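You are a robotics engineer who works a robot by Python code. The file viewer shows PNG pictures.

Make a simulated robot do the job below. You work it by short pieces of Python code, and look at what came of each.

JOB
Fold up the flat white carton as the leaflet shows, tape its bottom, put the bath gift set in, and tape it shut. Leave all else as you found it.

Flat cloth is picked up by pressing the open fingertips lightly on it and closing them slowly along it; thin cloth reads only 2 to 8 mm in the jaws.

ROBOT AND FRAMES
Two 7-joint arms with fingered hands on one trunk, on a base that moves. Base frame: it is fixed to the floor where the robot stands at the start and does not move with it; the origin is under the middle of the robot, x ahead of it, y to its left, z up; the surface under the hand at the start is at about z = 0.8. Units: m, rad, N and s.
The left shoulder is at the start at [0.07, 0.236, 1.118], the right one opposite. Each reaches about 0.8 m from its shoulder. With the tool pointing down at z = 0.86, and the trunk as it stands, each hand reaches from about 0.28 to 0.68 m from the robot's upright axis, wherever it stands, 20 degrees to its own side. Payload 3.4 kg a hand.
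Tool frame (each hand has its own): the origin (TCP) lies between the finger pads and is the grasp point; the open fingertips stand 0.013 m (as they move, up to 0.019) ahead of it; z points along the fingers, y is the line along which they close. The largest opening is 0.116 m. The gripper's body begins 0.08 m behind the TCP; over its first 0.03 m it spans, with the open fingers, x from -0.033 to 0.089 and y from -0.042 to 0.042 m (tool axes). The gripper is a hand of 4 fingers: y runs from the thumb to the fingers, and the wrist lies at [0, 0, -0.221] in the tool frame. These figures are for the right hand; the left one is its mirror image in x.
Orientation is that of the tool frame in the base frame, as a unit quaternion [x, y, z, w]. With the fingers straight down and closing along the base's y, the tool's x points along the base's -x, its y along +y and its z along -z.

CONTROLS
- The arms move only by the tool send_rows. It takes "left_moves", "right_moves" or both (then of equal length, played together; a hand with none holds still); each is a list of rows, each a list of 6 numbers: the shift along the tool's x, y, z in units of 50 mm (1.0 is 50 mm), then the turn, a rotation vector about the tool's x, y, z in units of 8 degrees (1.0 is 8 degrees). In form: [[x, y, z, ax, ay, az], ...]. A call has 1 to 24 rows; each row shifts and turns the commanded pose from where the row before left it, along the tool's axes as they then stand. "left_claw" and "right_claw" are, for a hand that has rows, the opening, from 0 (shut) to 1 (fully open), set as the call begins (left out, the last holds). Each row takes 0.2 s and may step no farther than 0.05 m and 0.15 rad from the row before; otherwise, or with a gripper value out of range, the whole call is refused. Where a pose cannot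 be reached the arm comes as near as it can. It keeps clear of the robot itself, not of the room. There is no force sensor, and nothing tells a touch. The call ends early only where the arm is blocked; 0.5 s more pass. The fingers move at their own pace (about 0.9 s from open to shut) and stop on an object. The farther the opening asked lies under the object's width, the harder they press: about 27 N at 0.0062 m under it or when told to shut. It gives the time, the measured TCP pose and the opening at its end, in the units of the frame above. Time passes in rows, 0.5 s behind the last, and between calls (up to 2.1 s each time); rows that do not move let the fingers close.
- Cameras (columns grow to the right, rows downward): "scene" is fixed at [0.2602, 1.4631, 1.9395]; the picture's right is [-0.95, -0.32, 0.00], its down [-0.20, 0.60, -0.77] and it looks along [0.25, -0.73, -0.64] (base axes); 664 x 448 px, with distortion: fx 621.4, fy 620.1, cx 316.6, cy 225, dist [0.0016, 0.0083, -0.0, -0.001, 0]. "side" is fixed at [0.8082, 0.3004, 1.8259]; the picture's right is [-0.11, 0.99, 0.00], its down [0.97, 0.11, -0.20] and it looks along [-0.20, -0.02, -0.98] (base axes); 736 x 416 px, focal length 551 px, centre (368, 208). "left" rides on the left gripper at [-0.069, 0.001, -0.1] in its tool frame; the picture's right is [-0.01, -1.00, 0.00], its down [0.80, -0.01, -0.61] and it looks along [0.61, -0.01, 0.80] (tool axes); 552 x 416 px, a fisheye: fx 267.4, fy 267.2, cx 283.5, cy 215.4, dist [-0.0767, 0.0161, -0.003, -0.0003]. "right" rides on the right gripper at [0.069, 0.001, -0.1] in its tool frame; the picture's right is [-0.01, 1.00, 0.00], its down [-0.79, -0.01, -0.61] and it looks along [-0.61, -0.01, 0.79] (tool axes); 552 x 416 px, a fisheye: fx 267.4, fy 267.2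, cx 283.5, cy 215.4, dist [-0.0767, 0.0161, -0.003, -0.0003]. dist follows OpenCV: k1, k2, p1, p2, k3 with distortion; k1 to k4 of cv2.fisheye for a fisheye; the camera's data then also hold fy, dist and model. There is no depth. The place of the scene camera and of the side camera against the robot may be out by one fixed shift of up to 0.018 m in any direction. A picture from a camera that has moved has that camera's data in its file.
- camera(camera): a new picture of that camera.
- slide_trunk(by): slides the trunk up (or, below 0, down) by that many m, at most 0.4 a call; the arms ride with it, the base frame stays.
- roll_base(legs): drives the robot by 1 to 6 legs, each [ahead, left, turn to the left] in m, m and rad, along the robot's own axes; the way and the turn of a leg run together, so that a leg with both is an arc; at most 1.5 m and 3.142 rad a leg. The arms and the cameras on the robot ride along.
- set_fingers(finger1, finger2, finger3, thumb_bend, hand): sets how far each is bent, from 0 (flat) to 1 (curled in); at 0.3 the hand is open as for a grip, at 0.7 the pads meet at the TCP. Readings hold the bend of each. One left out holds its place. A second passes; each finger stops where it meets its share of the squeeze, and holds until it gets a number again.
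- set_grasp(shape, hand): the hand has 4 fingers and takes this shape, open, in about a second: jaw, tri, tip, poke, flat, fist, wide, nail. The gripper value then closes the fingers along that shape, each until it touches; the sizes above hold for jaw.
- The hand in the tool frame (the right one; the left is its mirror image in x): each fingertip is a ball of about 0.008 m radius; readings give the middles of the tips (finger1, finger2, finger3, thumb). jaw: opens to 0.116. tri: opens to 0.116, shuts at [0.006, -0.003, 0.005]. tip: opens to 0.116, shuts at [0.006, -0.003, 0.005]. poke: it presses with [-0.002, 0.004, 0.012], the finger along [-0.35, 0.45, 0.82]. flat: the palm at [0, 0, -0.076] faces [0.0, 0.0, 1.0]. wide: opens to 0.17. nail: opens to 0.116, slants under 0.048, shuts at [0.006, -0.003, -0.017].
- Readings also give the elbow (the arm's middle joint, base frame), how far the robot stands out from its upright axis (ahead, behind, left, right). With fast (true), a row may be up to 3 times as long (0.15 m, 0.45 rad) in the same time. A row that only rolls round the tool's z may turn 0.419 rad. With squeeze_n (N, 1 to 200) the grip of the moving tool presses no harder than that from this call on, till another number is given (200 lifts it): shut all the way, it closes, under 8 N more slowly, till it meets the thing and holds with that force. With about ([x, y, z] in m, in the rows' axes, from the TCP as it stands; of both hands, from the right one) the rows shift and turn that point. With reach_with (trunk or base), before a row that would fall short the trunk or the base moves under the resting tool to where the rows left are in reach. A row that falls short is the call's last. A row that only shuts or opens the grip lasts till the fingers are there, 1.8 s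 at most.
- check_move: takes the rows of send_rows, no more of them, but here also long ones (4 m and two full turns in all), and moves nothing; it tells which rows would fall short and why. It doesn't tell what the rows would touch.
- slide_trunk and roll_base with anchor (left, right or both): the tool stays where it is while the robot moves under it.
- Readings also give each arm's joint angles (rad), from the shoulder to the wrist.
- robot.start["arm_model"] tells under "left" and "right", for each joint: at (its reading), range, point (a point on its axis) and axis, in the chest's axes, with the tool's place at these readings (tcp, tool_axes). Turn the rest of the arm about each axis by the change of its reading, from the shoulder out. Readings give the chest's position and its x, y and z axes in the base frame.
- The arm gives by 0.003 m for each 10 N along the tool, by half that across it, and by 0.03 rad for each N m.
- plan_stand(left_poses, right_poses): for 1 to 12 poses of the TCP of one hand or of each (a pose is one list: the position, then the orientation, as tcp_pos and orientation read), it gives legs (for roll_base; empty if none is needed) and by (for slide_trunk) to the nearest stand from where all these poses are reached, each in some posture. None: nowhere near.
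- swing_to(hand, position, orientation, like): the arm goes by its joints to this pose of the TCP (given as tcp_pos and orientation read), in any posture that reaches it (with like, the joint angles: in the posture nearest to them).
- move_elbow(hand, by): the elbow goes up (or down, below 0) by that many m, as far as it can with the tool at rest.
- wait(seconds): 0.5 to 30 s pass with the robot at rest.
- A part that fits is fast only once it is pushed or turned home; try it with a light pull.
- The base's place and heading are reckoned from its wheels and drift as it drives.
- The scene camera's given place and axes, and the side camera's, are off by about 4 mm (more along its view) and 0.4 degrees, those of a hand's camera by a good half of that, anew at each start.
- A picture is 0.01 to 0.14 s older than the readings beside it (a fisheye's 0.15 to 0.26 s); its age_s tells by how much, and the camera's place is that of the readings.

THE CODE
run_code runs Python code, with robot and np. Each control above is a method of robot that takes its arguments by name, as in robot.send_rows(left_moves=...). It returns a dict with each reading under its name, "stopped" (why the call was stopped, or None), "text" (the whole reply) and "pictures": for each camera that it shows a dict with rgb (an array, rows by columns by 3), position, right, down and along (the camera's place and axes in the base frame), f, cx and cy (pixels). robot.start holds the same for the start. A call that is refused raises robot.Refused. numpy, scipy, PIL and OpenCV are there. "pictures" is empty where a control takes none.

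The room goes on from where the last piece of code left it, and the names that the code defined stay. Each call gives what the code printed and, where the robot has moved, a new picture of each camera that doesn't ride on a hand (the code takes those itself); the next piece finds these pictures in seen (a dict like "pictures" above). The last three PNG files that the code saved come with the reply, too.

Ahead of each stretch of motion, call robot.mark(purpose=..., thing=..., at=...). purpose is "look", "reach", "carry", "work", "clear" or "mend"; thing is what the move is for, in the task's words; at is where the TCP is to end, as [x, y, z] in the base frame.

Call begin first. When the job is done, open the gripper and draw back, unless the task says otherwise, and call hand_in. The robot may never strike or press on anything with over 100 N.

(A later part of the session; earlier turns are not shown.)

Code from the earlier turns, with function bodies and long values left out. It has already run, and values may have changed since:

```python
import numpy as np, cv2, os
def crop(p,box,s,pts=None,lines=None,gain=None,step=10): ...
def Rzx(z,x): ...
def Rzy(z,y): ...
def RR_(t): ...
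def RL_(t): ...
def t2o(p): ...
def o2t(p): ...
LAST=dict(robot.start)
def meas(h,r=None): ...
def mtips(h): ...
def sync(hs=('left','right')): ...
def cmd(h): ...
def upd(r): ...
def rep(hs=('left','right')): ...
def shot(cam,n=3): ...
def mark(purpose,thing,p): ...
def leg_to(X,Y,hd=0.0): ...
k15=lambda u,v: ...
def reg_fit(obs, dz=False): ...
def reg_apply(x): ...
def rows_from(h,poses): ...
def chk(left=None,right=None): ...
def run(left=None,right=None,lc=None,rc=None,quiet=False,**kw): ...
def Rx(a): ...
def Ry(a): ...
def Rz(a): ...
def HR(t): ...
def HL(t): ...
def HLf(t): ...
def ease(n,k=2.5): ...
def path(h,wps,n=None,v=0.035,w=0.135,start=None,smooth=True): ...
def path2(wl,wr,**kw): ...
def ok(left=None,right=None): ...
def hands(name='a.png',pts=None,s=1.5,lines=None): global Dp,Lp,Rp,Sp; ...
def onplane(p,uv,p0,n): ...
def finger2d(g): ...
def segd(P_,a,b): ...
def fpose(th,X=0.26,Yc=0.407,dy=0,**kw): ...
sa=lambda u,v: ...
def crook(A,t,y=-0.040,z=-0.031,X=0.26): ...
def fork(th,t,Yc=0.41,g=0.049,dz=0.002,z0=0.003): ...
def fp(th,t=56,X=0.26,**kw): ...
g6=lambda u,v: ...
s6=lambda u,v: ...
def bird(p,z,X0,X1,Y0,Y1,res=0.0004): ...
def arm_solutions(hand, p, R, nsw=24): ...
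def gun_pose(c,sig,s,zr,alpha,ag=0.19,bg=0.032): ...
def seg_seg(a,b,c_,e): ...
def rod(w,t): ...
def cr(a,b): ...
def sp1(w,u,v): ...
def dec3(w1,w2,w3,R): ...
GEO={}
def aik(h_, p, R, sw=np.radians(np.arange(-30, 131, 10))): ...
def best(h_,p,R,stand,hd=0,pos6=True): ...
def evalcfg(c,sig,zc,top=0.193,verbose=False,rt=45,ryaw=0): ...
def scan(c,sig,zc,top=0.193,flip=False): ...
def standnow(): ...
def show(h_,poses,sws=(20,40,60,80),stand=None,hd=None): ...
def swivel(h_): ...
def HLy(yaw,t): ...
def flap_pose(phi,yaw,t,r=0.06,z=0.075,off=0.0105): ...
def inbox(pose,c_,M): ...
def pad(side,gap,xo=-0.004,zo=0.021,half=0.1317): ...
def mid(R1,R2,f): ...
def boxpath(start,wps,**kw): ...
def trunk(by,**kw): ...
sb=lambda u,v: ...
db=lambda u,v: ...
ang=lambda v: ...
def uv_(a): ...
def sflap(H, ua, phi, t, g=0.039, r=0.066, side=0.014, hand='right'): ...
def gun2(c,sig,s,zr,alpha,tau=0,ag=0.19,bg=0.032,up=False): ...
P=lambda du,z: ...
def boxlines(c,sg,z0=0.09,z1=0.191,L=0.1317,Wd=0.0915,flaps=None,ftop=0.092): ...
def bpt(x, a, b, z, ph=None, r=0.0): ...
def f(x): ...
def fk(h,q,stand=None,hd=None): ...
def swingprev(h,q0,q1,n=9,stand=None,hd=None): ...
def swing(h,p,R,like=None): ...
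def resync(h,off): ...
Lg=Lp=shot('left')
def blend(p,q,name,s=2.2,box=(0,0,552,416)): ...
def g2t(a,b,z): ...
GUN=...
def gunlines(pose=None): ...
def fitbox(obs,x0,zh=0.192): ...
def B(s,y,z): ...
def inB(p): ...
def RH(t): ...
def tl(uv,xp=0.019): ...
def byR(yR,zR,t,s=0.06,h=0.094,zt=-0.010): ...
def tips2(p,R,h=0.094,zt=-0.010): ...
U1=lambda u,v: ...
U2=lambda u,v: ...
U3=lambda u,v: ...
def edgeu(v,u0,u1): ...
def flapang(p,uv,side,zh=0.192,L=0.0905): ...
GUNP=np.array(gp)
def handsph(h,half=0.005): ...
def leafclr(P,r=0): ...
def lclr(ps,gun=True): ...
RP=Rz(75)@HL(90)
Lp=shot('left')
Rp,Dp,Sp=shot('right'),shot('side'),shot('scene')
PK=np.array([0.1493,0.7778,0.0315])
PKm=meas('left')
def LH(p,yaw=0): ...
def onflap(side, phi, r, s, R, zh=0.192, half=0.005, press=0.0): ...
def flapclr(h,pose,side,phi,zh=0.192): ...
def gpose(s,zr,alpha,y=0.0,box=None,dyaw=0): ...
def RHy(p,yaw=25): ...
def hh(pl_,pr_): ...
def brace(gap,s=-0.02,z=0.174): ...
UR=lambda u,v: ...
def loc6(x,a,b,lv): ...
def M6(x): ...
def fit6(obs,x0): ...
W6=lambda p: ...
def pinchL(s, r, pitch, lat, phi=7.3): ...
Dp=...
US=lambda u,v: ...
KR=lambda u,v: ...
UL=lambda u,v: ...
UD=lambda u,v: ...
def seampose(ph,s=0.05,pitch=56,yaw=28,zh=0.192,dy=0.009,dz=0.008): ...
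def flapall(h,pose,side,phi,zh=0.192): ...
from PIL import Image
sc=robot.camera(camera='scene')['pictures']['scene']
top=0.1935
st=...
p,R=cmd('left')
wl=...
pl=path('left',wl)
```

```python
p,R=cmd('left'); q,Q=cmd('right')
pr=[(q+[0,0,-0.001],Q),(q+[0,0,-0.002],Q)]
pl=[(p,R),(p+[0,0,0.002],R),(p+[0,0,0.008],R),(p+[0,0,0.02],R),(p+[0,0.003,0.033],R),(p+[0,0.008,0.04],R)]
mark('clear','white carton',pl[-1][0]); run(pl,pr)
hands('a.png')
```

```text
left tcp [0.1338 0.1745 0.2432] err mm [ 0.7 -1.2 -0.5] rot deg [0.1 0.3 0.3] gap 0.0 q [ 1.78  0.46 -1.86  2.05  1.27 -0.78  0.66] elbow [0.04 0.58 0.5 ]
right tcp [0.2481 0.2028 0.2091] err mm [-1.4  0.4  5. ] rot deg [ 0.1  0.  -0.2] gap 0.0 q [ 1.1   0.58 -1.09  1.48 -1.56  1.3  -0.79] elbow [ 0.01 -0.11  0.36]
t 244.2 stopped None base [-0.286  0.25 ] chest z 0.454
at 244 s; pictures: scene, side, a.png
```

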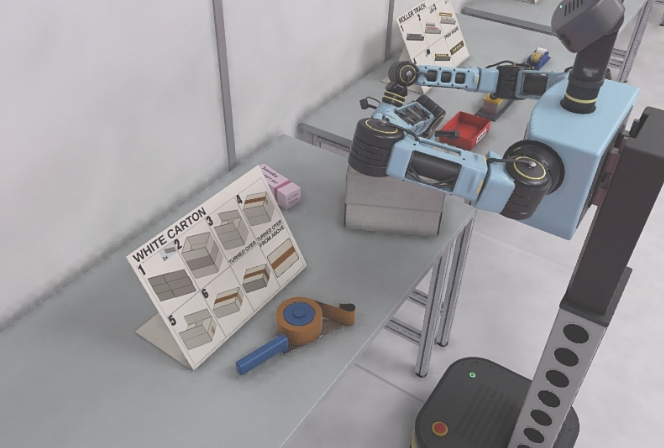

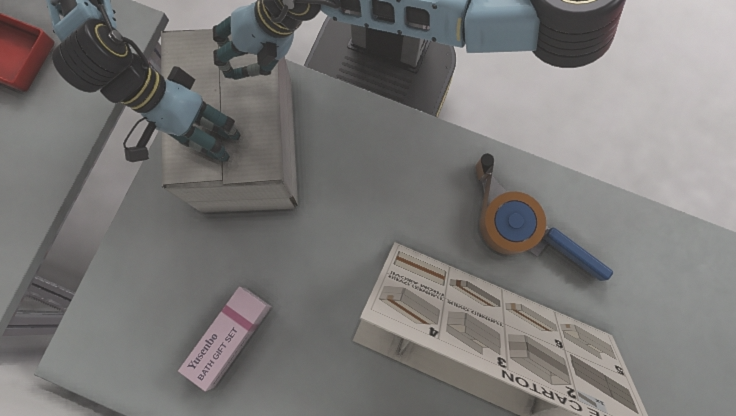

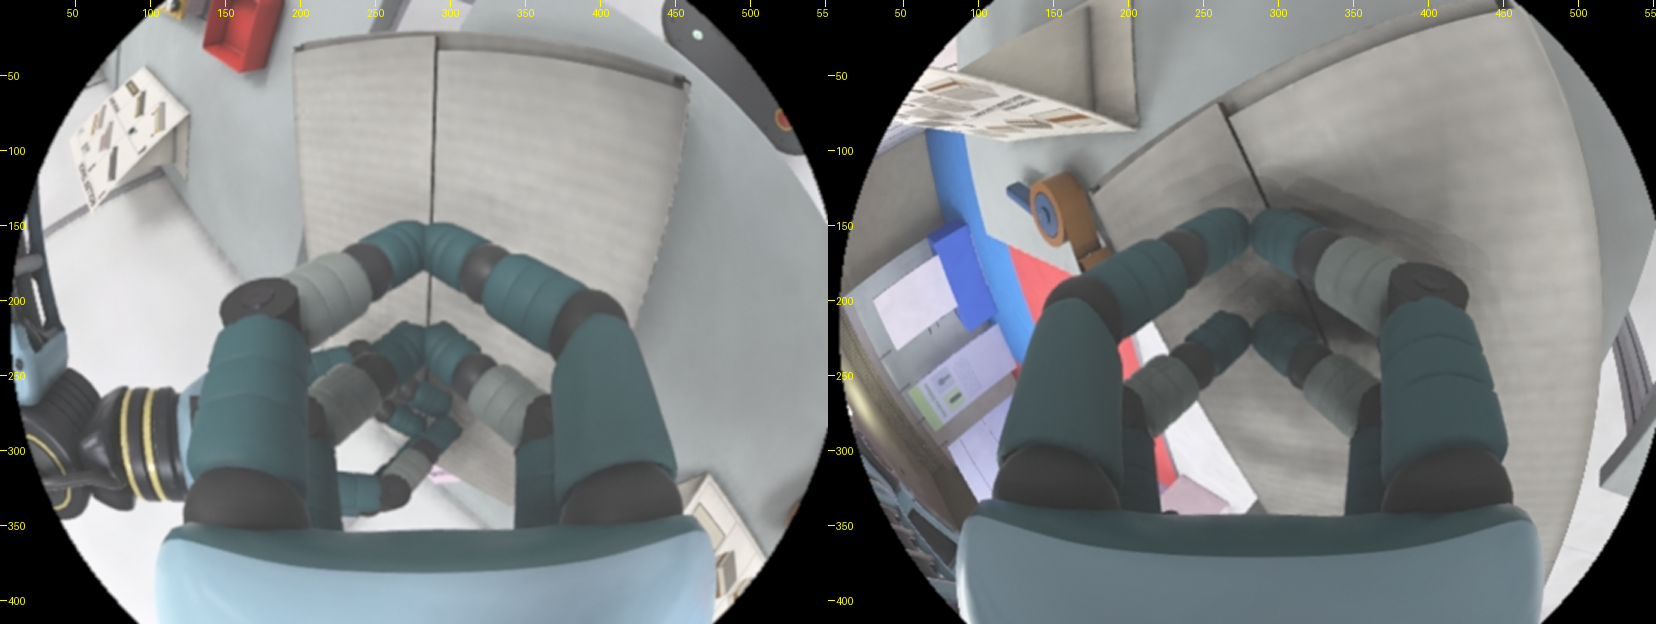

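```python
Lbox=Lp; Rbox=Rp; Dbox=Dp
wl=[(np.array([0.135,0.30,0.27]),Rz(35)@HL(62)),(np.array([0.145,0.62,0.21]),Rz(65)@HL(85)),(PK+[0,-0.01,0.12],RP),(PK+[0,0,0.06],RP)]
pl=path('left',wl); print(len(pl))
if ok(pl):
    mark('reach','tape dispenser',PK); run(pl,lc=0.42)
hands('a.png',lines=gunlines(PKm))
```

```text
22
left tcp [0.146  0.7769 0.0919] err mm [-3.3 -0.9  0.4] rot deg [-0.   0.5 -0.2] gap 0.0484 q [ 1.62  1.32 -2.09  1.36  1.69 -1.11 -0.26] elbow [-0.13  0.75  0.44]
t 249.8 stopped None base [-0.286  0.25 ] chest z 0.457
at 250 s; pictures: scene, side, a.png
```

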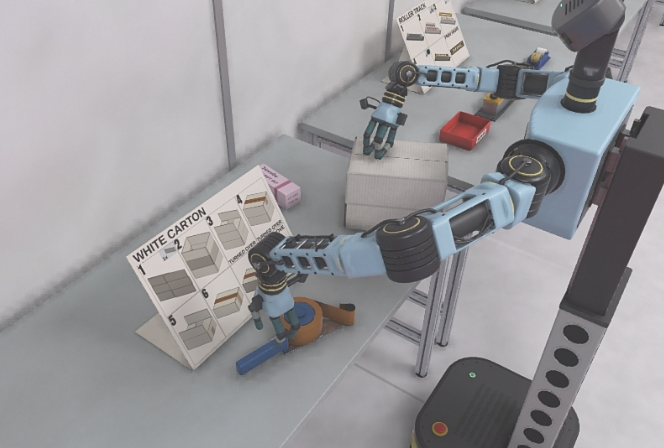

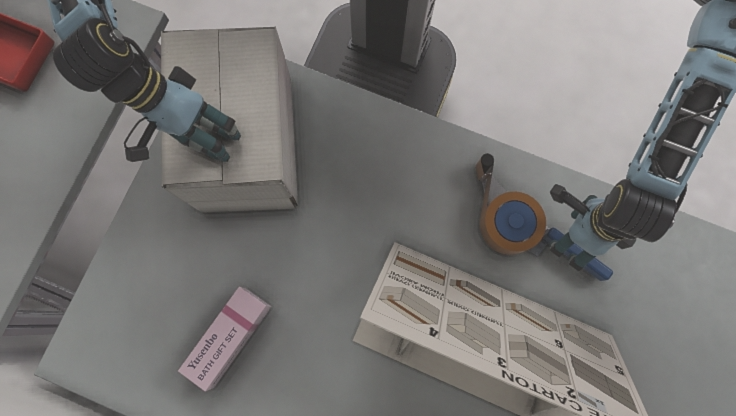

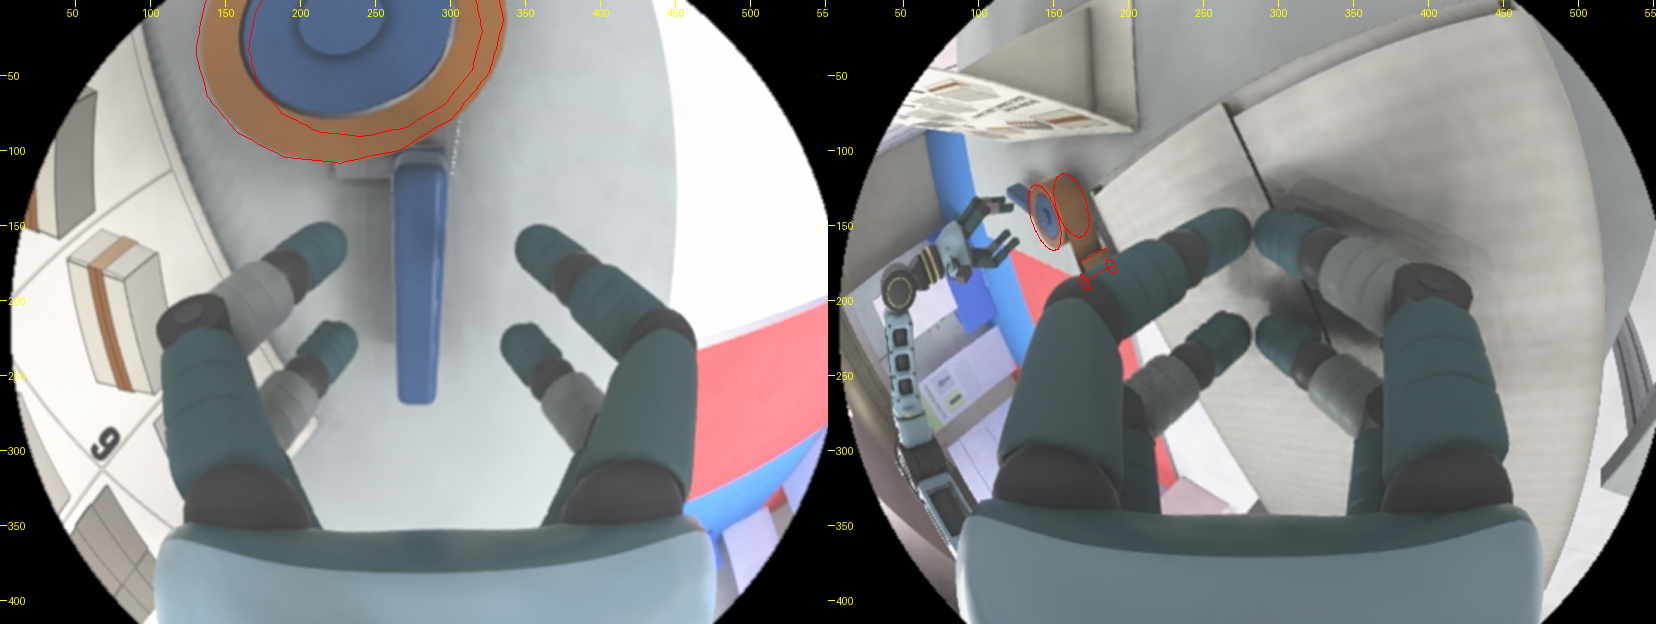

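```python
resync('left',meas('left')[0]-cmd('left')[0])
tg=np.array([0.1486,0.7766,0.0312])
pl=path('left',[(tg,RP)],n=5)
if ok(pl):
    run(pl)
    run([pl[-1]],lc=0,squeeze_n=200)
hands('a.png',lines=gunlines())
blend(Lp,Lg,'b.png')
```

```text
left tcp [0.1507 0.7763 0.0294] err mm [ 2.1 -0.3 -1.8] rot deg [-0.   0.5 -0.2] gap 0.0484 q [ 1.43  1.2  -2.09  1.2   1.78 -0.95 -0.32] elbow [-0.1   0.73  0.42]
t 251.3 stopped None base [-0.286  0.25 ] chest z 0.457
left tcp [0.1503 0.7765 0.029 ] err mm [ 1.7 -0.1 -2.2] rot deg [-0.   0.3 -0. ] gap 0.0183 q [ 1.43  1.2  -2.09  1.21  1.78 -0.95 -0.31] elbow [-0.1   0.73  0.42]
t 253.4 stopped None base [-0.286  0.25 ] chest z 0.457
at 253 s; pictures: scene, side, a.png, b.png
```

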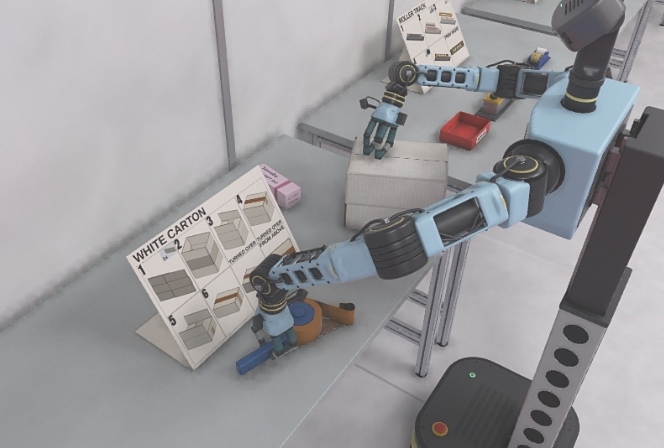

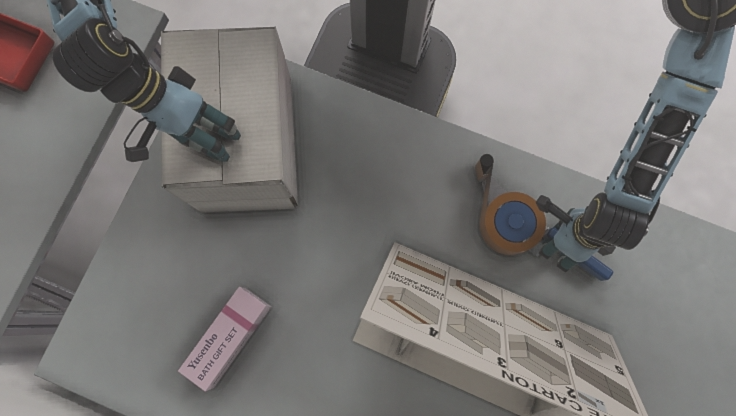

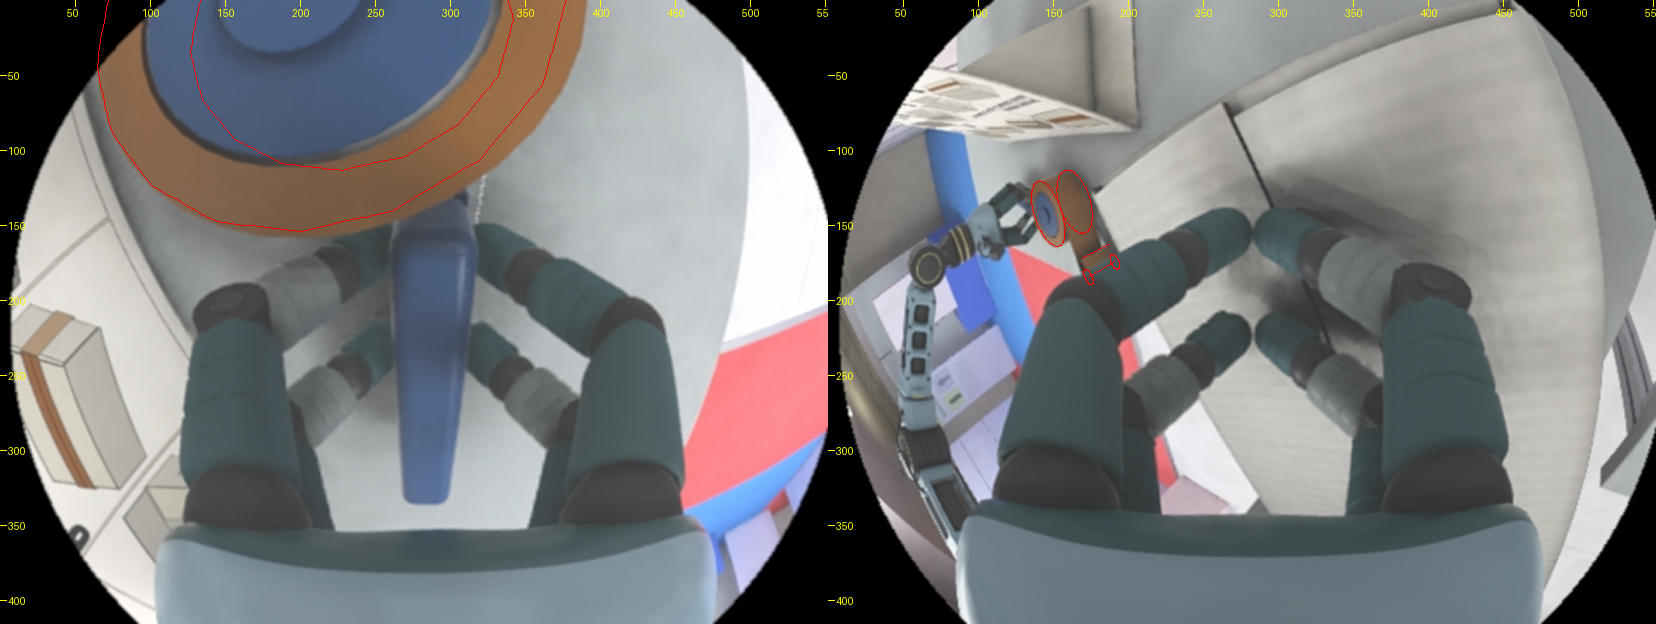

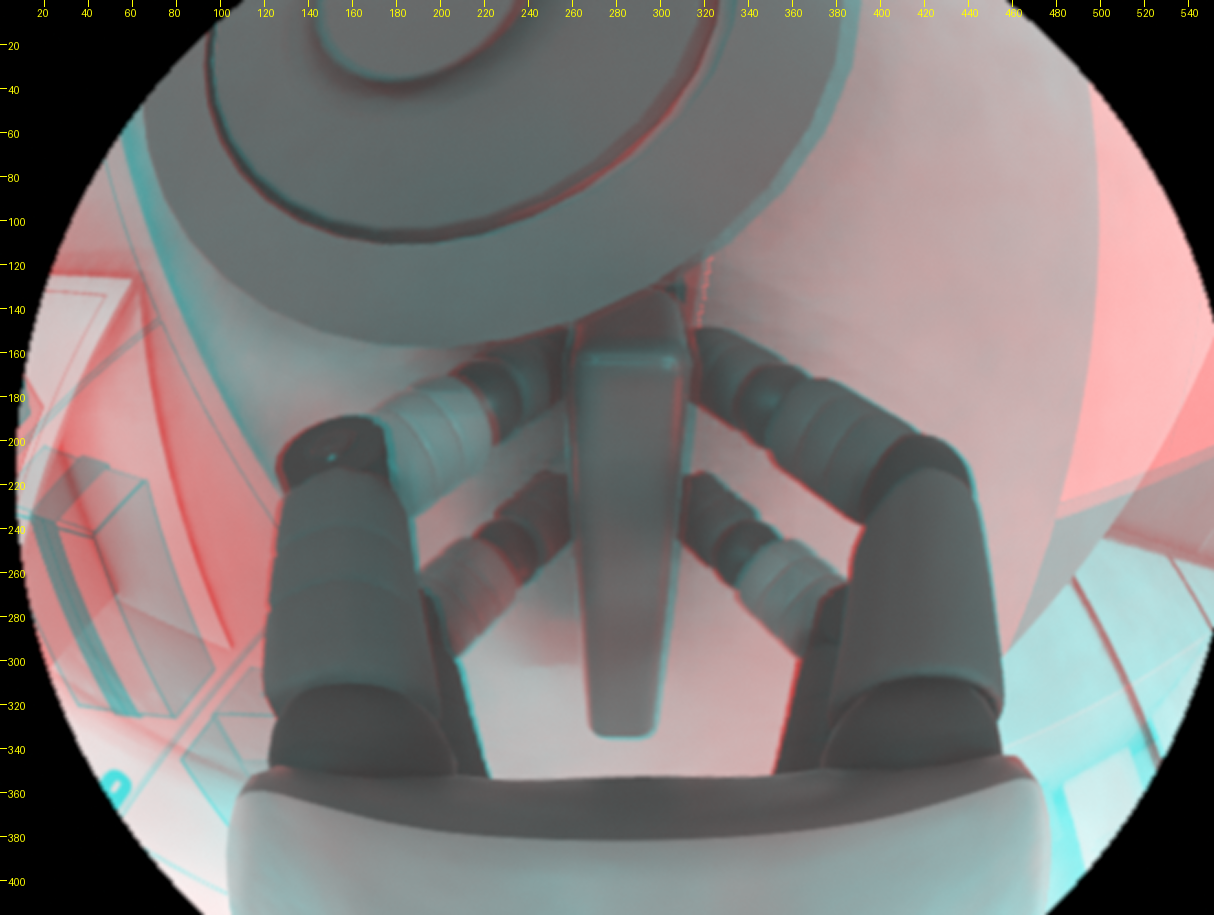

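```python
PK2=meas('left'); Lg2=Lp
def qsol(h,pose,sw,neg=True):
    st_,hd=standnow(); M=Rz(hd)
    ss=aik(h,M.T@(pose[0]-st_),M.T@pose[1],np.radians([sw]))
    ss=[s for s in ss if (s[1][5]<0)==neg]
    return sorted(ss,key=lambda s:-s[2])[0][1] if ss else None
def gunprev(q0,q1,n=11):
    a=fk('left',q0)[0]; b=fk('left',q1)[0]
    for f in np.linspace(0,1,n):
        p,R,pts=fk('left',np.array(q0)*(1-f)+np.array(q1)*f); g=p+GUNP@R.T; gb=np.array([inB(x) for x in g])
        dbox=np.linalg.norm(np.maximum(np.abs(gb-[0,0,0.097])-[0.132,0.093,0.097],0),axis=1).min()
        v=b-a; tt=np.clip((p-a)@v/(v@v),0,1)
        print(np.round(p,3),'dev %.2f'%np.linalg.norm(p-a-tt*v),'rol',np.round(p+R@GUN['rol'],3),'zmin %.3f xmin %.3f box %.3f leaf %.3f'%(g[:,2].min(),g[:,0].min(),dbox,leafclr(g)),'wr',np.round(pts[5],2),'el',np.round(pts[3],2))
A0=(np.array([0.12,0.72,0.22]),Rz(55)@HL(75))
A1=gpose(-0.19,0.165,95)
q0=qsol('left',A0,90); 
for sw in (30,45,60):
    q1=qsol('left',A1,sw); print(sw,np.round(q0,2),np.round(q1,2)); gunprev(q0,q1)
print(LAST['stands out'])
```

```text
30 [ 1.78  1.73 -1.83  1.85  1.65 -1.3  -0.51] [ 0.45  0.24 -1.42  2.4  -0.37 -0.83 -0.9 ]
[0.12 0.72 0.22] dev 0.00 rol [-0.019  0.577  0.209] zmin 0.178 xmin -0.036 box 0.308 leaf 0.162 wr [0.07 0.75 0.43] el [-0.23  0.76  0.45]
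[0.146 0.694 0.195] dev 0.04 rol [-0.024  0.597  0.157] zmin 0.127 xmin -0.041 box 0.296 leaf 0.120 wr [0.1  0.69 0.41] el [-0.19  0.76  0.45]
[0.171 0.65  0.169] dev 0.09 rol [-0.017  0.611  0.115] zmin 0.084 xmin -0.035 box 0.273 leaf 0.080 wr [0.12 0.63 0.38] el [-0.15  0.76  0.45]
[0.188 0.587 0.143] dev 0.14 rol [0.001 0.609 0.077] zmin 0.046 xmin -0.019 box 0.236 leaf 0.053 wr [0.12 0.56 0.35] el [-0.12  0.74  0.43]
[0.192 0.505 0.12 ] dev 0.18 rol [0.025 0.583 0.043] zmin 0.012 xmin 0.003 box 0.162 leaf 0.045 wr [0.1  0.5  0.32] el [-0.08  0.72  0.41]
[0.178 0.41  0.107] dev 0.21 rol [0.047 0.528 0.014] zmin -0.017 xmin 0.024 box 0.046 leaf 0.121 wr [0.07 0.44 0.3 ] el [-0.06  0.7   0.38]
[0.146 0.311 0.111] dev 0.22 rol [ 0.059  0.448 -0.005] zmin -0.035 xmin 0.020 box 0.000 leaf 0.147 wr [0.03 0.38 0.29] el [-0.05  0.67  0.34]
[0.1   0.218 0.139] dev 0.20 rol [ 0.058  0.35  -0.004] zmin -0.032 xmin -0.011 box 0.000 leaf 0.208 wr [-0.01  0.34  0.29] el [-0.04  0.64  0.31]
[0.05  0.14  0.192] dev 0.16 rol [0.045 0.246 0.023] zmin -0.001 xmin -0.047 box 0.000 leaf 0.302 wr [-0.05  0.3   0.3 ] el [-0.05  0.6   0.27]
[0.005 0.086 0.268] dev 0.09 rol [0.029 0.152 0.081] zmin 0.062 xmin -0.081 box 0.006 leaf 0.396 wr [-0.09  0.28  0.33] el [-0.07  0.57  0.24]
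[-0.027  0.062  0.358] dev 0.00 rol [0.02  0.082 0.165] zmin 0.153 xmin -0.102 box 0.046 leaf 0.480 wr [-0.13  0.26  0.36] el [-0.09  0.53  0.21]
45 [ 1.78  1.73 -1.83  1.85  1.65 -1.3  -0.51] [ 0.71  0.26 -1.56  2.4  -0.43 -0.92 -0.62]
[0.12 0.72 0.22] dev 0.00 rol [-0.019  0.577  0.209] zmin 0.178 xmin -0.036 box 0.308 leaf 0.162 wr [0.07 0.75 0.43] el [-0.23  0.76  0.45]
[0.147 0.697 0.199] dev 0.04 rol [-0.019  0.594  0.16 ] zmin 0.129 xmin -0.036 box 0.295 leaf 0.123 wr [0.1  0.69 0.42] el [-0.19  0.76  0.45]
[0.175 0.657 0.179] dev 0.08 rol [-0.009  0.607  0.121] zmin 0.090 xmin -0.027 box 0.273 leaf 0.084 wr [0.12 0.63 0.39] el [-0.15  0.76  0.45]
[0.198 0.599 0.16 ] dev 0.13 rol [0.013 0.606 0.087] zmin 0.056 xmin -0.007 box 0.235 leaf 0.056 wr [0.12 0.57 0.36] el [-0.12  0.74  0.44]
[0.21  0.522 0.144] dev 0.17 rol [0.041 0.583 0.058] zmin 0.027 xmin 0.018 box 0.182 leaf 0.045 wr [0.11 0.5  0.34] el [-0.08  0.73  0.42]
[0.205 0.432 0.135] dev 0.20 rol [0.068 0.534 0.033] zmin 0.002 xmin 0.043 box 0.078 leaf 0.100 wr [0.08 0.44 0.32] el [-0.05  0.7   0.4 ]
[0.182 0.335 0.139] dev 0.21 rol [0.086 0.46  0.017] zmin -0.012 xmin 0.057 box 0.000 leaf 0.131 wr [0.05 0.39 0.31] el [-0.03  0.68  0.37]
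[0.14  0.24  0.162] dev 0.19 rol [0.089 0.366 0.017] zmin -0.011 xmin 0.030 box 0.000 leaf 0.181 wr [0.   0.34 0.3 ] el [-0.02  0.64  0.34]
[0.086 0.157 0.207] dev 0.15 rol [0.076 0.263 0.038] zmin 0.014 xmin -0.010 box 0.000 leaf 0.279 wr [-0.04  0.3   0.31] el [-0.02  0.61  0.31]
[0.027 0.095 0.273] dev 0.09 rol [0.05  0.164 0.088] zmin 0.069 xmin -0.058 box 0.000 leaf 0.379 wr [-0.09  0.28  0.33] el [-0.03  0.57  0.28]
[-0.027  0.062  0.358] dev 0.00 rol [0.02  0.082 0.165] zmin 0.153 xmin -0.102 box 0.046 leaf 0.480 wr [-0.13  0.26  0.36] el [-0.04  0.53  0.25]
60 [ 1.78  1.73 -1.83  1.85  1.65 -1.3  -0.51] [ 0.97  0.25 -1.7   2.4  -0.45 -1.02 -0.37]
[0.12 0.72 0.22] dev 0.00 rol [-0.019  0.577  0.209] zmin 0.178 xmin -0.036 box 0.308 leaf 0.162 wr [0.07 0.75 0.43] el [-0.23  0.76  0.45]
[0.149 0.697 0.203] dev 0.04 rol [-0.015  0.591  0.164] zmin 0.133 xmin -0.032 box 0.293 leaf 0.125 wr [0.1  0.69 0.42] el [-0.19  0.76  0.45]
[0.18  0.661 0.19 ] dev 0.08 rol [-0.     0.602  0.127] zmin 0.096 xmin -0.019 box 0.269 leaf 0.088 wr [0.12 0.63 0.4 ] el [-0.15  0.76  0.45]
[0.207 0.606 0.178] dev 0.13 rol [0.025 0.6   0.098] zmin 0.066 xmin 0.004 box 0.232 leaf 0.060 wr [0.12 0.56 0.38] el [-0.11  0.74  0.45]
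[0.225 0.534 0.169] dev 0.17 rol [0.056 0.579 0.073] zmin 0.042 xmin 0.033 box 0.177 leaf 0.047 wr [0.11 0.5  0.36] el [-0.08  0.72  0.44]
[0.228 0.446 0.165] dev 0.19 rol [0.087 0.533 0.053] zmin 0.023 xmin 0.062 box 0.108 leaf 0.086 wr [0.09 0.44 0.34] el [-0.05  0.7   0.42]
[0.21  0.351 0.171] dev 0.20 rol [0.11  0.463 0.041] zmin 0.012 xmin 0.083 box 0.026 leaf 0.120 wr [0.06 0.39 0.33] el [-0.02  0.67  0.4 ]
[0.172 0.256 0.191] dev 0.19 rol [0.116 0.374 0.041] zmin 0.014 xmin 0.066 box 0.000 leaf 0.165 wr [0.02 0.34 0.32] el [-0.    0.64  0.37]
[0.115 0.17  0.228] dev 0.15 rol [0.102 0.273 0.058] zmin 0.035 xmin 0.022 box 0.000 leaf 0.264 wr [-0.03  0.3   0.33] el [0.01 0.61 0.35]
[0.046 0.103 0.285] dev 0.09 rol [0.069 0.171 0.099] zmin 0.081 xmin -0.037 box 0.000 leaf 0.368 wr [-0.08  0.28  0.34] el [0.01 0.57 0.32]
[-0.027  0.062  0.358] dev 0.00 rol [0.02  0.082 0.165] zmin 0.153 xmin -0.102 box 0.046 leaf 0.480 wr [-0.13  0.26  0.36] el [0.01 0.53 0.3 ]
[0.626, 0.263, 0.57, 0.44]
at 253 s; pictures: none, as the robot has not moved
```

```python
def gclr(ps,every=1):
    for p,R in ps[::every]:
        g=p+GUNP@R.T; gb=np.array([inB(x) for x in g])
        dbox=np.linalg.norm(np.maximum(np.abs(gb-[0,0,0.097])-[0.132,0.093,0.097],0),axis=1).min(); w=p-0.221*R[:,2]
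        st_,hd=standnow(); S=st_+Rz(hd)@GEO['left']['S']
        print(np.round(p,3),'rol',np.round(p+R@GUN['rol'],3),'zmin %.3f xmin %.3f box %.3f leaf %.3f'%(g[:,2].min(),g[:,0].min(),dbox,leafclr(g)),'wr',np.round(w,2),'D %.3f'%np.linalg.norm(w-S))
A0b=(np.array([0.14,0.70,0.27]),Rz(55)@HL(70))
A1b=(np.array([0.17,0.27,0.42]),Rz(20)@gpose(0,0,85)[1])
q0=qsol('left',A0b,90); q1=qsol('left',A1b,35); print(np.round(q0,2),np.round(q1,2)); gunprev(q0,q1)
p,R=cmd('left')
wl=[(p+[0,0,0.05],R),(np.array([0.135,0.75,0.17]),Rz(65)@HL(80)),A0b]
pl=path('left',wl); gclr(pl,2); print(len(pl),ok(pl))
pl2=path('left',[gpose(-0.20,0.215,90,y=0.06,dyaw=6),gpose(-0.175,0.15,95)],start=A1b); gclr(pl2,2)
```

```text
[ 1.37  1.71 -1.33  1.87  1.77 -1.29 -0.47] [ 0.26  0.55 -0.47  2.5   0.43 -0.77 -1.17]
[0.14 0.7  0.27] dev 0.00 rol [0.002 0.557 0.256] zmin 0.225 xmin -0.017 box 0.289 leaf 0.169 wr [0.08 0.74 0.48] el [-0.23  0.76  0.47]
[0.169 0.655 0.257] dev 0.04 rol [0.003 0.551 0.217] zmin 0.186 xmin -0.016 box 0.248 leaf 0.131 wr [0.1  0.69 0.46] el [-0.19  0.76  0.46]
[0.192 0.601 0.245] dev 0.07 rol [0.012 0.542 0.184] zmin 0.152 xmin -0.009 box 0.207 leaf 0.102 wr [0.11 0.64 0.45] el [-0.17  0.76  0.45]
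[0.207 0.541 0.237] dev 0.10 rol [0.026 0.525 0.155] zmin 0.124 xmin 0.005 box 0.165 leaf 0.088 wr [0.12 0.59 0.43] el [-0.14  0.75  0.43]
[0.214 0.476 0.236] dev 0.12 rol [0.045 0.498 0.132] zmin 0.101 xmin 0.023 box 0.119 leaf 0.087 wr [0.11 0.54 0.42] el [-0.12  0.74  0.4 ]
[0.213 0.413 0.245] dev 0.13 rol [0.067 0.46  0.117] zmin 0.088 xmin 0.043 box 0.076 leaf 0.136 wr [0.1  0.5  0.41] el [-0.1   0.73  0.38]
[0.206 0.356 0.264] dev 0.13 rol [0.09  0.415 0.114] zmin 0.086 xmin 0.065 box 0.040 leaf 0.192 wr [0.08 0.47 0.41] el [-0.1   0.71  0.35]
[0.195 0.309 0.294] dev 0.11 rol [0.112 0.367 0.123] zmin 0.098 xmin 0.074 box 0.019 leaf 0.208 wr [0.06 0.45 0.41] el [-0.09  0.69  0.32]
[0.185 0.278 0.333] dev 0.08 rol [0.135 0.324 0.146] zmin 0.125 xmin 0.076 box 0.008 leaf 0.236 wr [0.04 0.43 0.41] el [-0.1   0.67  0.29]
[0.176 0.264 0.376] dev 0.04 rol [0.158 0.292 0.18 ] zmin 0.163 xmin 0.082 box 0.000 leaf 0.255 wr [0.03 0.42 0.42] el [-0.11  0.64  0.26]
[0.17 0.27 0.42] dev 0.00 rol [0.183 0.28  0.221] zmin 0.210 xmin 0.092 box 0.016 leaf 0.262 wr [0.01 0.42 0.42] el [-0.13  0.62  0.23]
[0.149 0.777 0.038] rol [0.065 0.596 0.035] zmin 0.006 xmin 0.053 box 0.334 leaf 0.049 wr [0.15 0.78 0.26] D 0.506
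[0.148 0.776 0.091] rol [0.061 0.597 0.088] zmin 0.059 xmin 0.049 box 0.336 leaf 0.077 wr [0.14 0.78 0.31] D 0.485
[0.136 0.756 0.155] rol [0.028 0.588 0.148] zmin 0.118 xmin 0.013 box 0.323 leaf 0.130 wr [0.11 0.77 0.37] D 0.436
[0.135 0.73  0.217] rol [0.011 0.575 0.206] zmin 0.175 xmin -0.007 box 0.304 leaf 0.153 wr [0.09 0.76 0.43] D 0.407
[0.139 0.704 0.264] rol [0.003 0.559 0.25 ] zmin 0.219 xmin -0.016 box 0.291 leaf 0.168 wr [0.08 0.75 0.47] D 0.392
10 True
[0.159 0.266 0.42 ] rol [0.173 0.276 0.221] zmin 0.210 xmin 0.081 box 0.016 leaf 0.271 wr [-0.    0.42  0.42] D 0.229
[0.081 0.233 0.42 ] rol [0.098 0.245 0.221] zmin 0.210 xmin 0.002 box 0.016 leaf 0.339 wr [-0.07  0.39  0.42] D 0.177
[0.01  0.193 0.418] rol [0.032 0.207 0.221] zmin 0.209 xmin -0.070 box 0.015 leaf 0.406 wr [-0.13  0.36  0.42] D 0.156
[-0.031  0.155  0.416] rol [-0.006  0.17   0.219] zmin 0.207 xmin -0.112 box 0.033 leaf 0.452 wr [-0.16  0.33  0.42] D 0.170
[-0.046  0.118  0.412] rol [-0.016  0.134  0.215] zmin 0.204 xmin -0.126 box 0.056 leaf 0.480 wr [-0.17  0.3   0.41] D 0.197
[-0.029  0.082  0.37 ] rol [0.013 0.101 0.176] zmin 0.164 xmin -0.106 box 0.043 leaf 0.472 wr [-0.13  0.28  0.37] D 0.243
[-0.013  0.069  0.343] rol [0.033 0.089 0.15 ] zmin 0.138 xmin -0.089 box 0.031 leaf 0.463 wr [-0.11  0.27  0.34] D 0.271
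at 253 s; pictures: scene, side
```

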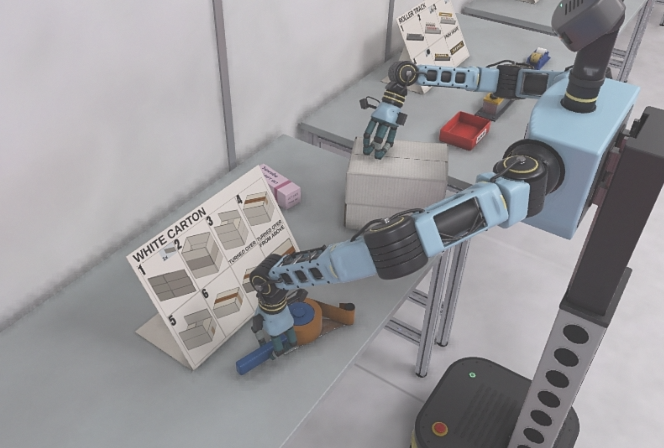

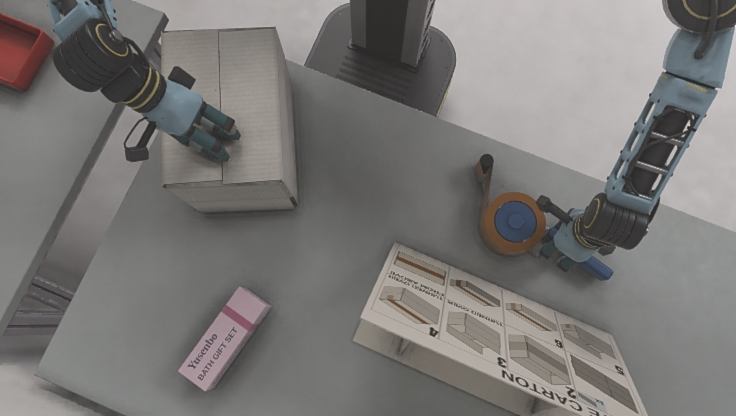

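```python
def wpath(h,wps,n=None,start=None,v=0.03,w=0.12):
    s=start or cmd(h); W=lambda p,R:(np.array(p)-0.221*R[:,2],R)
    ps=path(h,wps,n=n,start=W(*s),v=v,w=w); return [(p+0.221*R[:,2],R) for p,R in ps]
WR=lambda pose:(pose[0]-0.221*pose[1][:,2],pose[1])
q0=qsol('left',A0,90); q1=qsol('left',A1,60); Rq=lambda f:fk('left',q0*(1-f)+q1*f)[1]
p,R=cmd('left'); PRE=gpose(-0.168,0.148,95)
carry=[WR((p+[0,0,0.045],R)),(np.array([0.125,0.76,0.39]),Rz(63)@HL(82)),(np.array([0.12,0.64,0.49]),Rq(0.25)),(np.array([0.08,0.45,0.52]),Rq(0.55)),(np.array([-0.02,0.31,0.47]),Rq(0.82)),WR(gpose(-0.178,0.215,95)),WR(PRE)]
pl=wpath('left',carry); print(len(pl)); gclr(pl,2); print(ok(pl))
show('left',pl[::3],sws=(30,50,70,90))
print(min(hh(a,meas('right')) for a in pl))
```

```text
34
[0.149 0.777 0.037] rol [0.065 0.596 0.034] zmin 0.005 xmin 0.053 box 0.334 leaf 0.048 wr [0.15 0.78 0.26] D 0.506
[0.151 0.775 0.084] rol [0.064 0.596 0.081] zmin 0.052 xmin 0.052 box 0.334 leaf 0.072 wr [0.15 0.78 0.31] D 0.489
[0.15  0.758 0.146] rol [0.042 0.591 0.14 ] zmin 0.110 xmin 0.028 box 0.321 leaf 0.113 wr [0.13 0.77 0.37] D 0.455
[0.155 0.746 0.191] rol [0.021 0.599 0.172] zmin 0.141 xmin 0.006 box 0.317 leaf 0.122 wr [0.12 0.75 0.41] D 0.432
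[0.164 0.733 0.228] rol [0.005 0.62  0.187] zmin 0.157 xmin -0.011 box 0.317 leaf 0.126 wr [0.12 0.72 0.44] D 0.411
[0.177 0.709 0.26 ] rol [0.001 0.635 0.202] zmin 0.171 xmin -0.017 box 0.309 leaf 0.127 wr [0.12 0.68 0.47] D 0.389
[0.192 0.676 0.285] rol [0.009 0.646 0.213] zmin 0.181 xmin -0.011 box 0.292 leaf 0.125 wr [0.12 0.64 0.49] D 0.369
[0.213 0.617 0.308] rol [0.036 0.628 0.217] zmin 0.186 xmin 0.013 box 0.249 leaf 0.123 wr [0.11 0.59 0.5 ] D 0.348
[0.224 0.543 0.33 ] rol [0.064 0.595 0.224] zmin 0.194 xmin 0.039 box 0.197 leaf 0.132 wr [0.1  0.53 0.51] D 0.326
[0.228 0.466 0.349] rol [0.093 0.555 0.232] zmin 0.202 xmin 0.067 box 0.151 leaf 0.156 wr [0.09 0.47 0.52] D 0.310
[0.222 0.382 0.364] rol [0.12  0.489 0.23 ] zmin 0.202 xmin 0.093 box 0.103 leaf 0.198 wr [0.07 0.42 0.52] D 0.298
[0.196 0.289 0.372] rol [0.13  0.4   0.219] zmin 0.193 xmin 0.087 box 0.060 leaf 0.210 wr [0.04 0.37 0.5 ] D 0.283
[0.153 0.207 0.378] rol [0.126 0.311 0.21 ] zmin 0.186 xmin 0.055 box 0.032 leaf 0.267 wr [0.   0.33 0.48] D 0.271
[0.098 0.14  0.388] rol [0.104 0.225 0.208] zmin 0.187 xmin 0.010 box 0.000 leaf 0.346 wr [-0.04  0.3   0.46] D 0.260
[0.023 0.088 0.402] rol [0.054 0.138 0.212] zmin 0.196 xmin -0.058 box 0.002 leaf 0.435 wr [-0.1   0.27  0.43] D 0.248
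[-0.016  0.067  0.397] rol [0.031 0.088 0.204] zmin 0.192 xmin -0.091 box 0.035 leaf 0.481 wr [-0.12  0.26  0.4 ] D 0.253
[-0.009  0.071  0.348] rol [0.038 0.091 0.155] zmin 0.143 xmin -0.084 box 0.027 leaf 0.461 wr [-0.11  0.27  0.35] D 0.268
True
[0.149 0.777 0.037] 30:(1.2|0.5 -1.7 -0.7) 30:(1.2|-2.7 1.7 2.5) 50:(1.2|0.8 -1.6 -0.5) 50:(1.2|-2.4 1.6 2.6) 70:(1.2|1.1 -1.4 -0.4) 70:(1.2|-2.1 1.4 2.8) 90:(1.2|1.3 -1.2 -0.3) 90:(1.2|-1.8 1.2 2.8)
[0.152 0.768 0.115] 30:(1.4|0.6 -1.9 -0.7) 30:(1.4|-2.6 1.9 2.5) 50:(1.4|0.9 -1.7 -0.5) 50:(1.4|-2.3 1.7 2.6) 70:(1.4|1.2 -1.5 -0.4) 70:(1.4|-2.0 1.5 2.8) 90:(1.4|1.4 -1.3 -0.3) 90:(1.4|-1.7 1.3 2.8)
[0.155 0.746 0.191] 30:(1.7|0.7 -2.0 -0.8) 30:(1.7|-2.5 2.0 2.4) 50:(1.7|1.0 -1.8 -0.6) 50:(1.7|-2.2 1.8 2.5) 70:(1.7|1.3 -1.6 -0.5) 70:(1.7|-1.9 1.6 2.6) 90:(1.7|1.5 -1.3 -0.5) 90:(1.7|-1.6 1.3 2.7)
[0.17  0.722 0.245] 50:(1.8|0.9 -1.9 -0.8) 50:(1.8|-2.2 1.9 2.4) 70:(1.8|1.2 -1.6 -0.7) 70:(1.8|-2.0 1.6 2.5) 90:(1.8|1.4 -1.4 -0.6) 90:(1.8|-1.7 1.4 2.6)
[0.192 0.676 0.285] 50:(2.0|0.9 -1.9 -1.0) 50:(2.0|-2.3 1.9 2.2) 70:(2.0|1.1 -1.7 -0.8) 70:(2.0|-2.0 1.7 2.3) 90:(2.0|1.3 -1.4 -0.7) 90:(2.0|-1.8 1.4 2.4)
[0.22  0.581 0.319] 50:(2.1|0.8 -1.9 -1.0) 50:(2.1|-2.3 1.9 2.1) 70:(2.1|1.1 -1.6 -0.9) 70:(2.1|-2.1 1.6 2.3) 90:(2.1|1.3 -1.4 -0.7) 90:(2.1|-1.9 1.4 2.4)
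[0.228 0.466 0.349] 30:(2.2|0.5 -2.0 -1.3) 30:(2.2|-2.6 2.0 1.8) 50:(2.2|0.8 -1.8 -1.1) 50:(2.2|-2.4 1.8 2.1) 70:(2.2|1.0 -1.6 -0.9) 70:(2.2|-2.2 1.6 2.3) 90:(2.2|1.1 -1.3 -0.7) 90:(2.2|-2.0 1.3 2.4)
[0.211 0.335 0.369] 30:(2.3|0.4 -1.8 -1.3) 30:(2.3|-2.7 1.8 1.8) 50:(2.3|0.7 -1.7 -1.1) 50:(2.3|-2.5 1.7 2.1) 70:(2.3|0.8 -1.5 -0.8) 70:(2.3|-2.3 1.5 2.3) 90:(2.3|1.0 -1.2 -0.6) 90:(2.3|-2.2 1.2 2.5)
[0.153 0.207 0.378] 30:(2.4|0.3 -1.6 -1.3) 30:(2.4|-2.8 1.6 1.8) 50:(2.4|0.5 -1.5 -1.0) 50:(2.4|-2.7 1.5 2.1) 70:(2.4|0.6 -1.3 -0.7) 70:(2.4|-2.6 1.3 2.4) 90:(2.4|0.7 -1.1 -0.5) 90:(2.4|-2.5 1.1 2.7)
[0.06  0.112 0.396] 30:(2.4|0.1 -1.3 -1.2) 50:(2.4|0.2 -1.3 -0.9) 70:(2.4|0.2 -1.2 -0.5) 90:(2.4|0.2 -1.1 -0.2)
[-0.016  0.067  0.397] 30:(2.4|-0.2 -0.9 -1.0) 50:(2.4|-0.3 -1.0 -0.7) 70:(2.4|-0.3 -1.1 -0.3) 90:(2.4|-0.3 -1.2 0.0)
[-0.007  0.072  0.341] 30:(2.4|-0.3 -0.7 -0.9) 30:(2.4|2.8 0.7 2.2) 50:(2.4|-0.5 -0.8 -0.5) 50:(2.4|2.7 0.8 2.6) 70:(2.4|-0.5 -1.0 -0.2) 70:(2.4|2.6 1.0 3.0) 90:(2.4|-0.5 -1.1 0.1)
0.0748
at 253 s; pictures: scene, side
```

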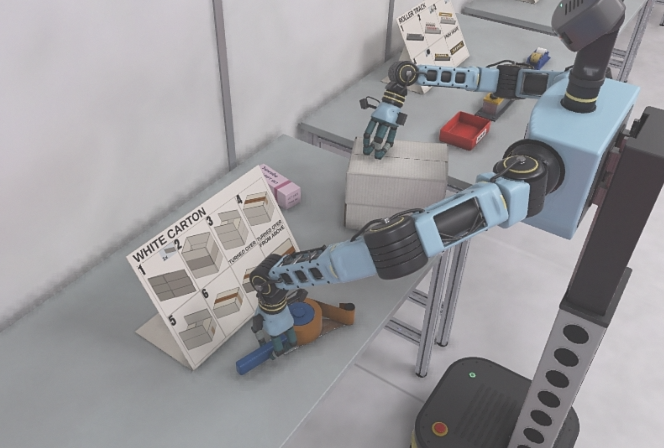

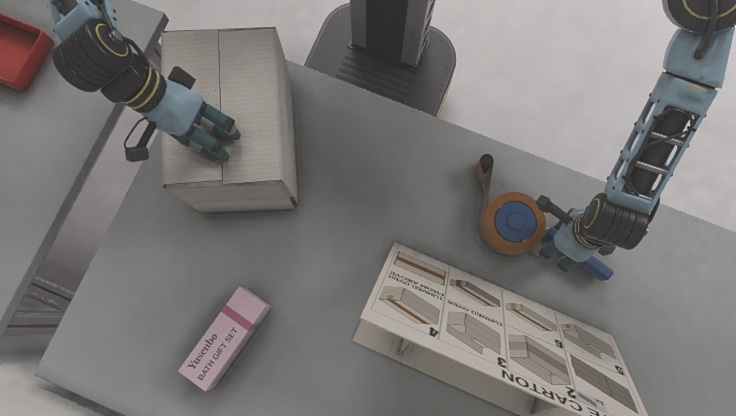

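```python
carry=[WR((p+[0,0,0.045],R)),(np.array([0.125,0.76,0.39]),Rz(63)@HL(82)),(np.array([0.12,0.64,0.50]),Rq(0.25)),(np.array([0.07,0.45,0.55]),Rq(0.55)),(np.array([-0.025,0.31,0.515]),Rq(0.82)),WR(gpose(-0.178,0.25,95,y=-0.004)),WR(PRE)]
pl=wpath('left',carry); print(len(pl)); gclr(pl[20:],1); print(ok(pl))
print(min(hh(a,meas('right')) for a in pl))
```

```text
35
[0.21  0.377 0.395] rol [0.11  0.485 0.261] zmin 0.232 xmin 0.083 box 0.127 leaf 0.223 wr [0.06 0.42 0.55] D 0.295
[0.199 0.33  0.402] rol [0.117 0.44  0.258] zmin 0.231 xmin 0.086 box 0.108 leaf 0.224 wr [0.04 0.39 0.54] D 0.288
[0.184 0.285 0.409] rol [0.121 0.395 0.255] zmin 0.229 xmin 0.077 box 0.092 leaf 0.236 wr [0.03 0.37 0.54] D 0.282
[0.166 0.242 0.415] rol [0.122 0.35  0.253] zmin 0.228 xmin 0.063 box 0.082 leaf 0.259 wr [0.01 0.35 0.53] D 0.277
[0.143 0.202 0.421] rol [0.119 0.306 0.252] zmin 0.229 xmin 0.046 box 0.055 leaf 0.290 wr [-0.01  0.33  0.52] D 0.272
[0.118 0.167 0.426] rol [0.112 0.265 0.253] zmin 0.230 xmin 0.028 box 0.037 leaf 0.326 wr [-0.02  0.31  0.52] D 0.268
[0.089 0.135 0.434] rol [0.097 0.218 0.253] zmin 0.233 xmin 0.002 box 0.039 leaf 0.371 wr [-0.05  0.3   0.5 ] D 0.261
[0.053 0.106 0.439] rol [0.074 0.171 0.252] zmin 0.234 xmin -0.030 box 0.040 leaf 0.415 wr [-0.07  0.28  0.49] D 0.254
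[0.018 0.082 0.442] rol [0.051 0.129 0.251] zmin 0.236 xmin -0.062 box 0.042 leaf 0.456 wr [-0.1   0.27  0.47] D 0.250
[-0.008  0.067  0.443] rol [0.035 0.094 0.25 ] zmin 0.237 xmin -0.085 box 0.056 leaf 0.489 wr [-0.11  0.26  0.45] D 0.249
[-0.014  0.064  0.428] rol [0.033 0.084 0.235] zmin 0.223 xmin -0.089 box 0.050 leaf 0.493 wr [-0.11  0.26  0.43] D 0.251
[-0.013  0.065  0.4  ] rol [0.033 0.085 0.207] zmin 0.196 xmin -0.089 box 0.035 leaf 0.483 wr [-0.11  0.26  0.4 ] D 0.255
[-0.011  0.067  0.368] rol [0.036 0.088 0.175] zmin 0.164 xmin -0.086 box 0.030 leaf 0.470 wr [-0.11  0.26  0.37] D 0.263
[-0.008  0.07   0.348] rol [0.039 0.091 0.155] zmin 0.143 xmin -0.083 box 0.026 leaf 0.460 wr [-0.11  0.27  0.35] D 0.269
[-0.007  0.072  0.341] rol [0.04  0.092 0.148] zmin 0.136 xmin -0.082 box 0.024 leaf 0.457 wr [-0.11  0.27  0.34] D 0.271
True
0.091
at 253 s; pictures: scene, side
```

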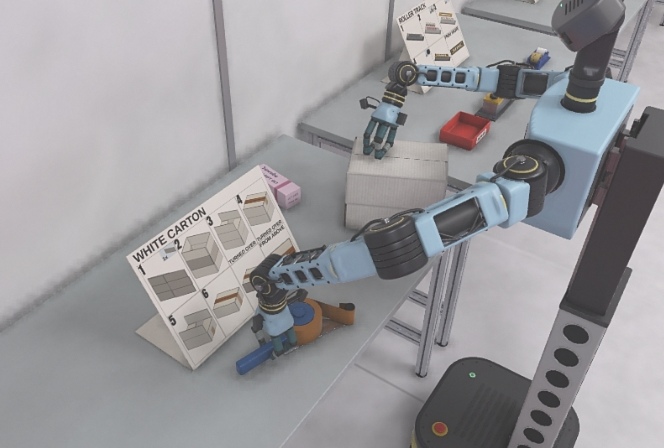

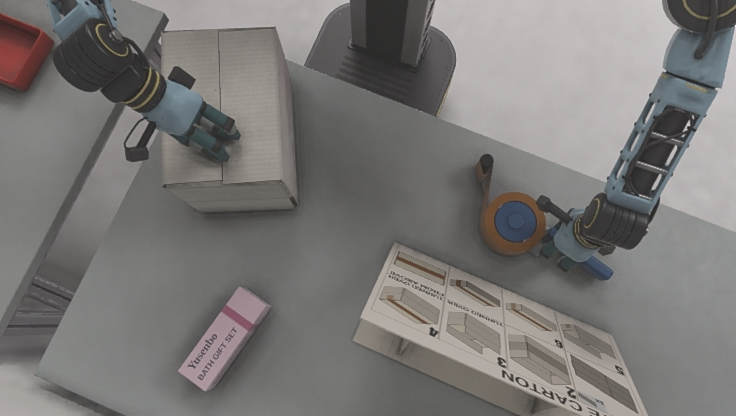

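```python
mark('carry','tape dispenser',PRE[0]); run(pl[:17]); plrest=pl[17:]
hands('a.png',lines=gunlines()); blend(Lp,Lg2,'b.png'); print(ok(plrest)); rep(['right'])
```

```text
left tcp [0.223  0.5413 0.3555] err mm [ 3.6  1.2 -0.8] rot deg [0.4 0.1 0.1] gap 0.0183 q [ 2.03  1.25 -1.78  2.14  1.31 -1.36 -0.75] elbow [-0.11  0.74  0.5 ]
t 257.3 stopped None base [-0.286  0.25 ] chest z 0.454
True
right tcp [0.2483 0.2033 0.2086] err mm [-1.3  0.9  4.5] rot deg [ 0.3 -0.1 -0.2] gap 0.0 q [ 1.1   0.59 -1.09  1.48 -1.56  1.29 -0.79] elbow [ 0.01 -0.11  0.36]
t 257.3 stopped None base [-0.286  0.25 ] chest z 0.454
at 257 s; pictures: scene, side, a.png, b.png
```

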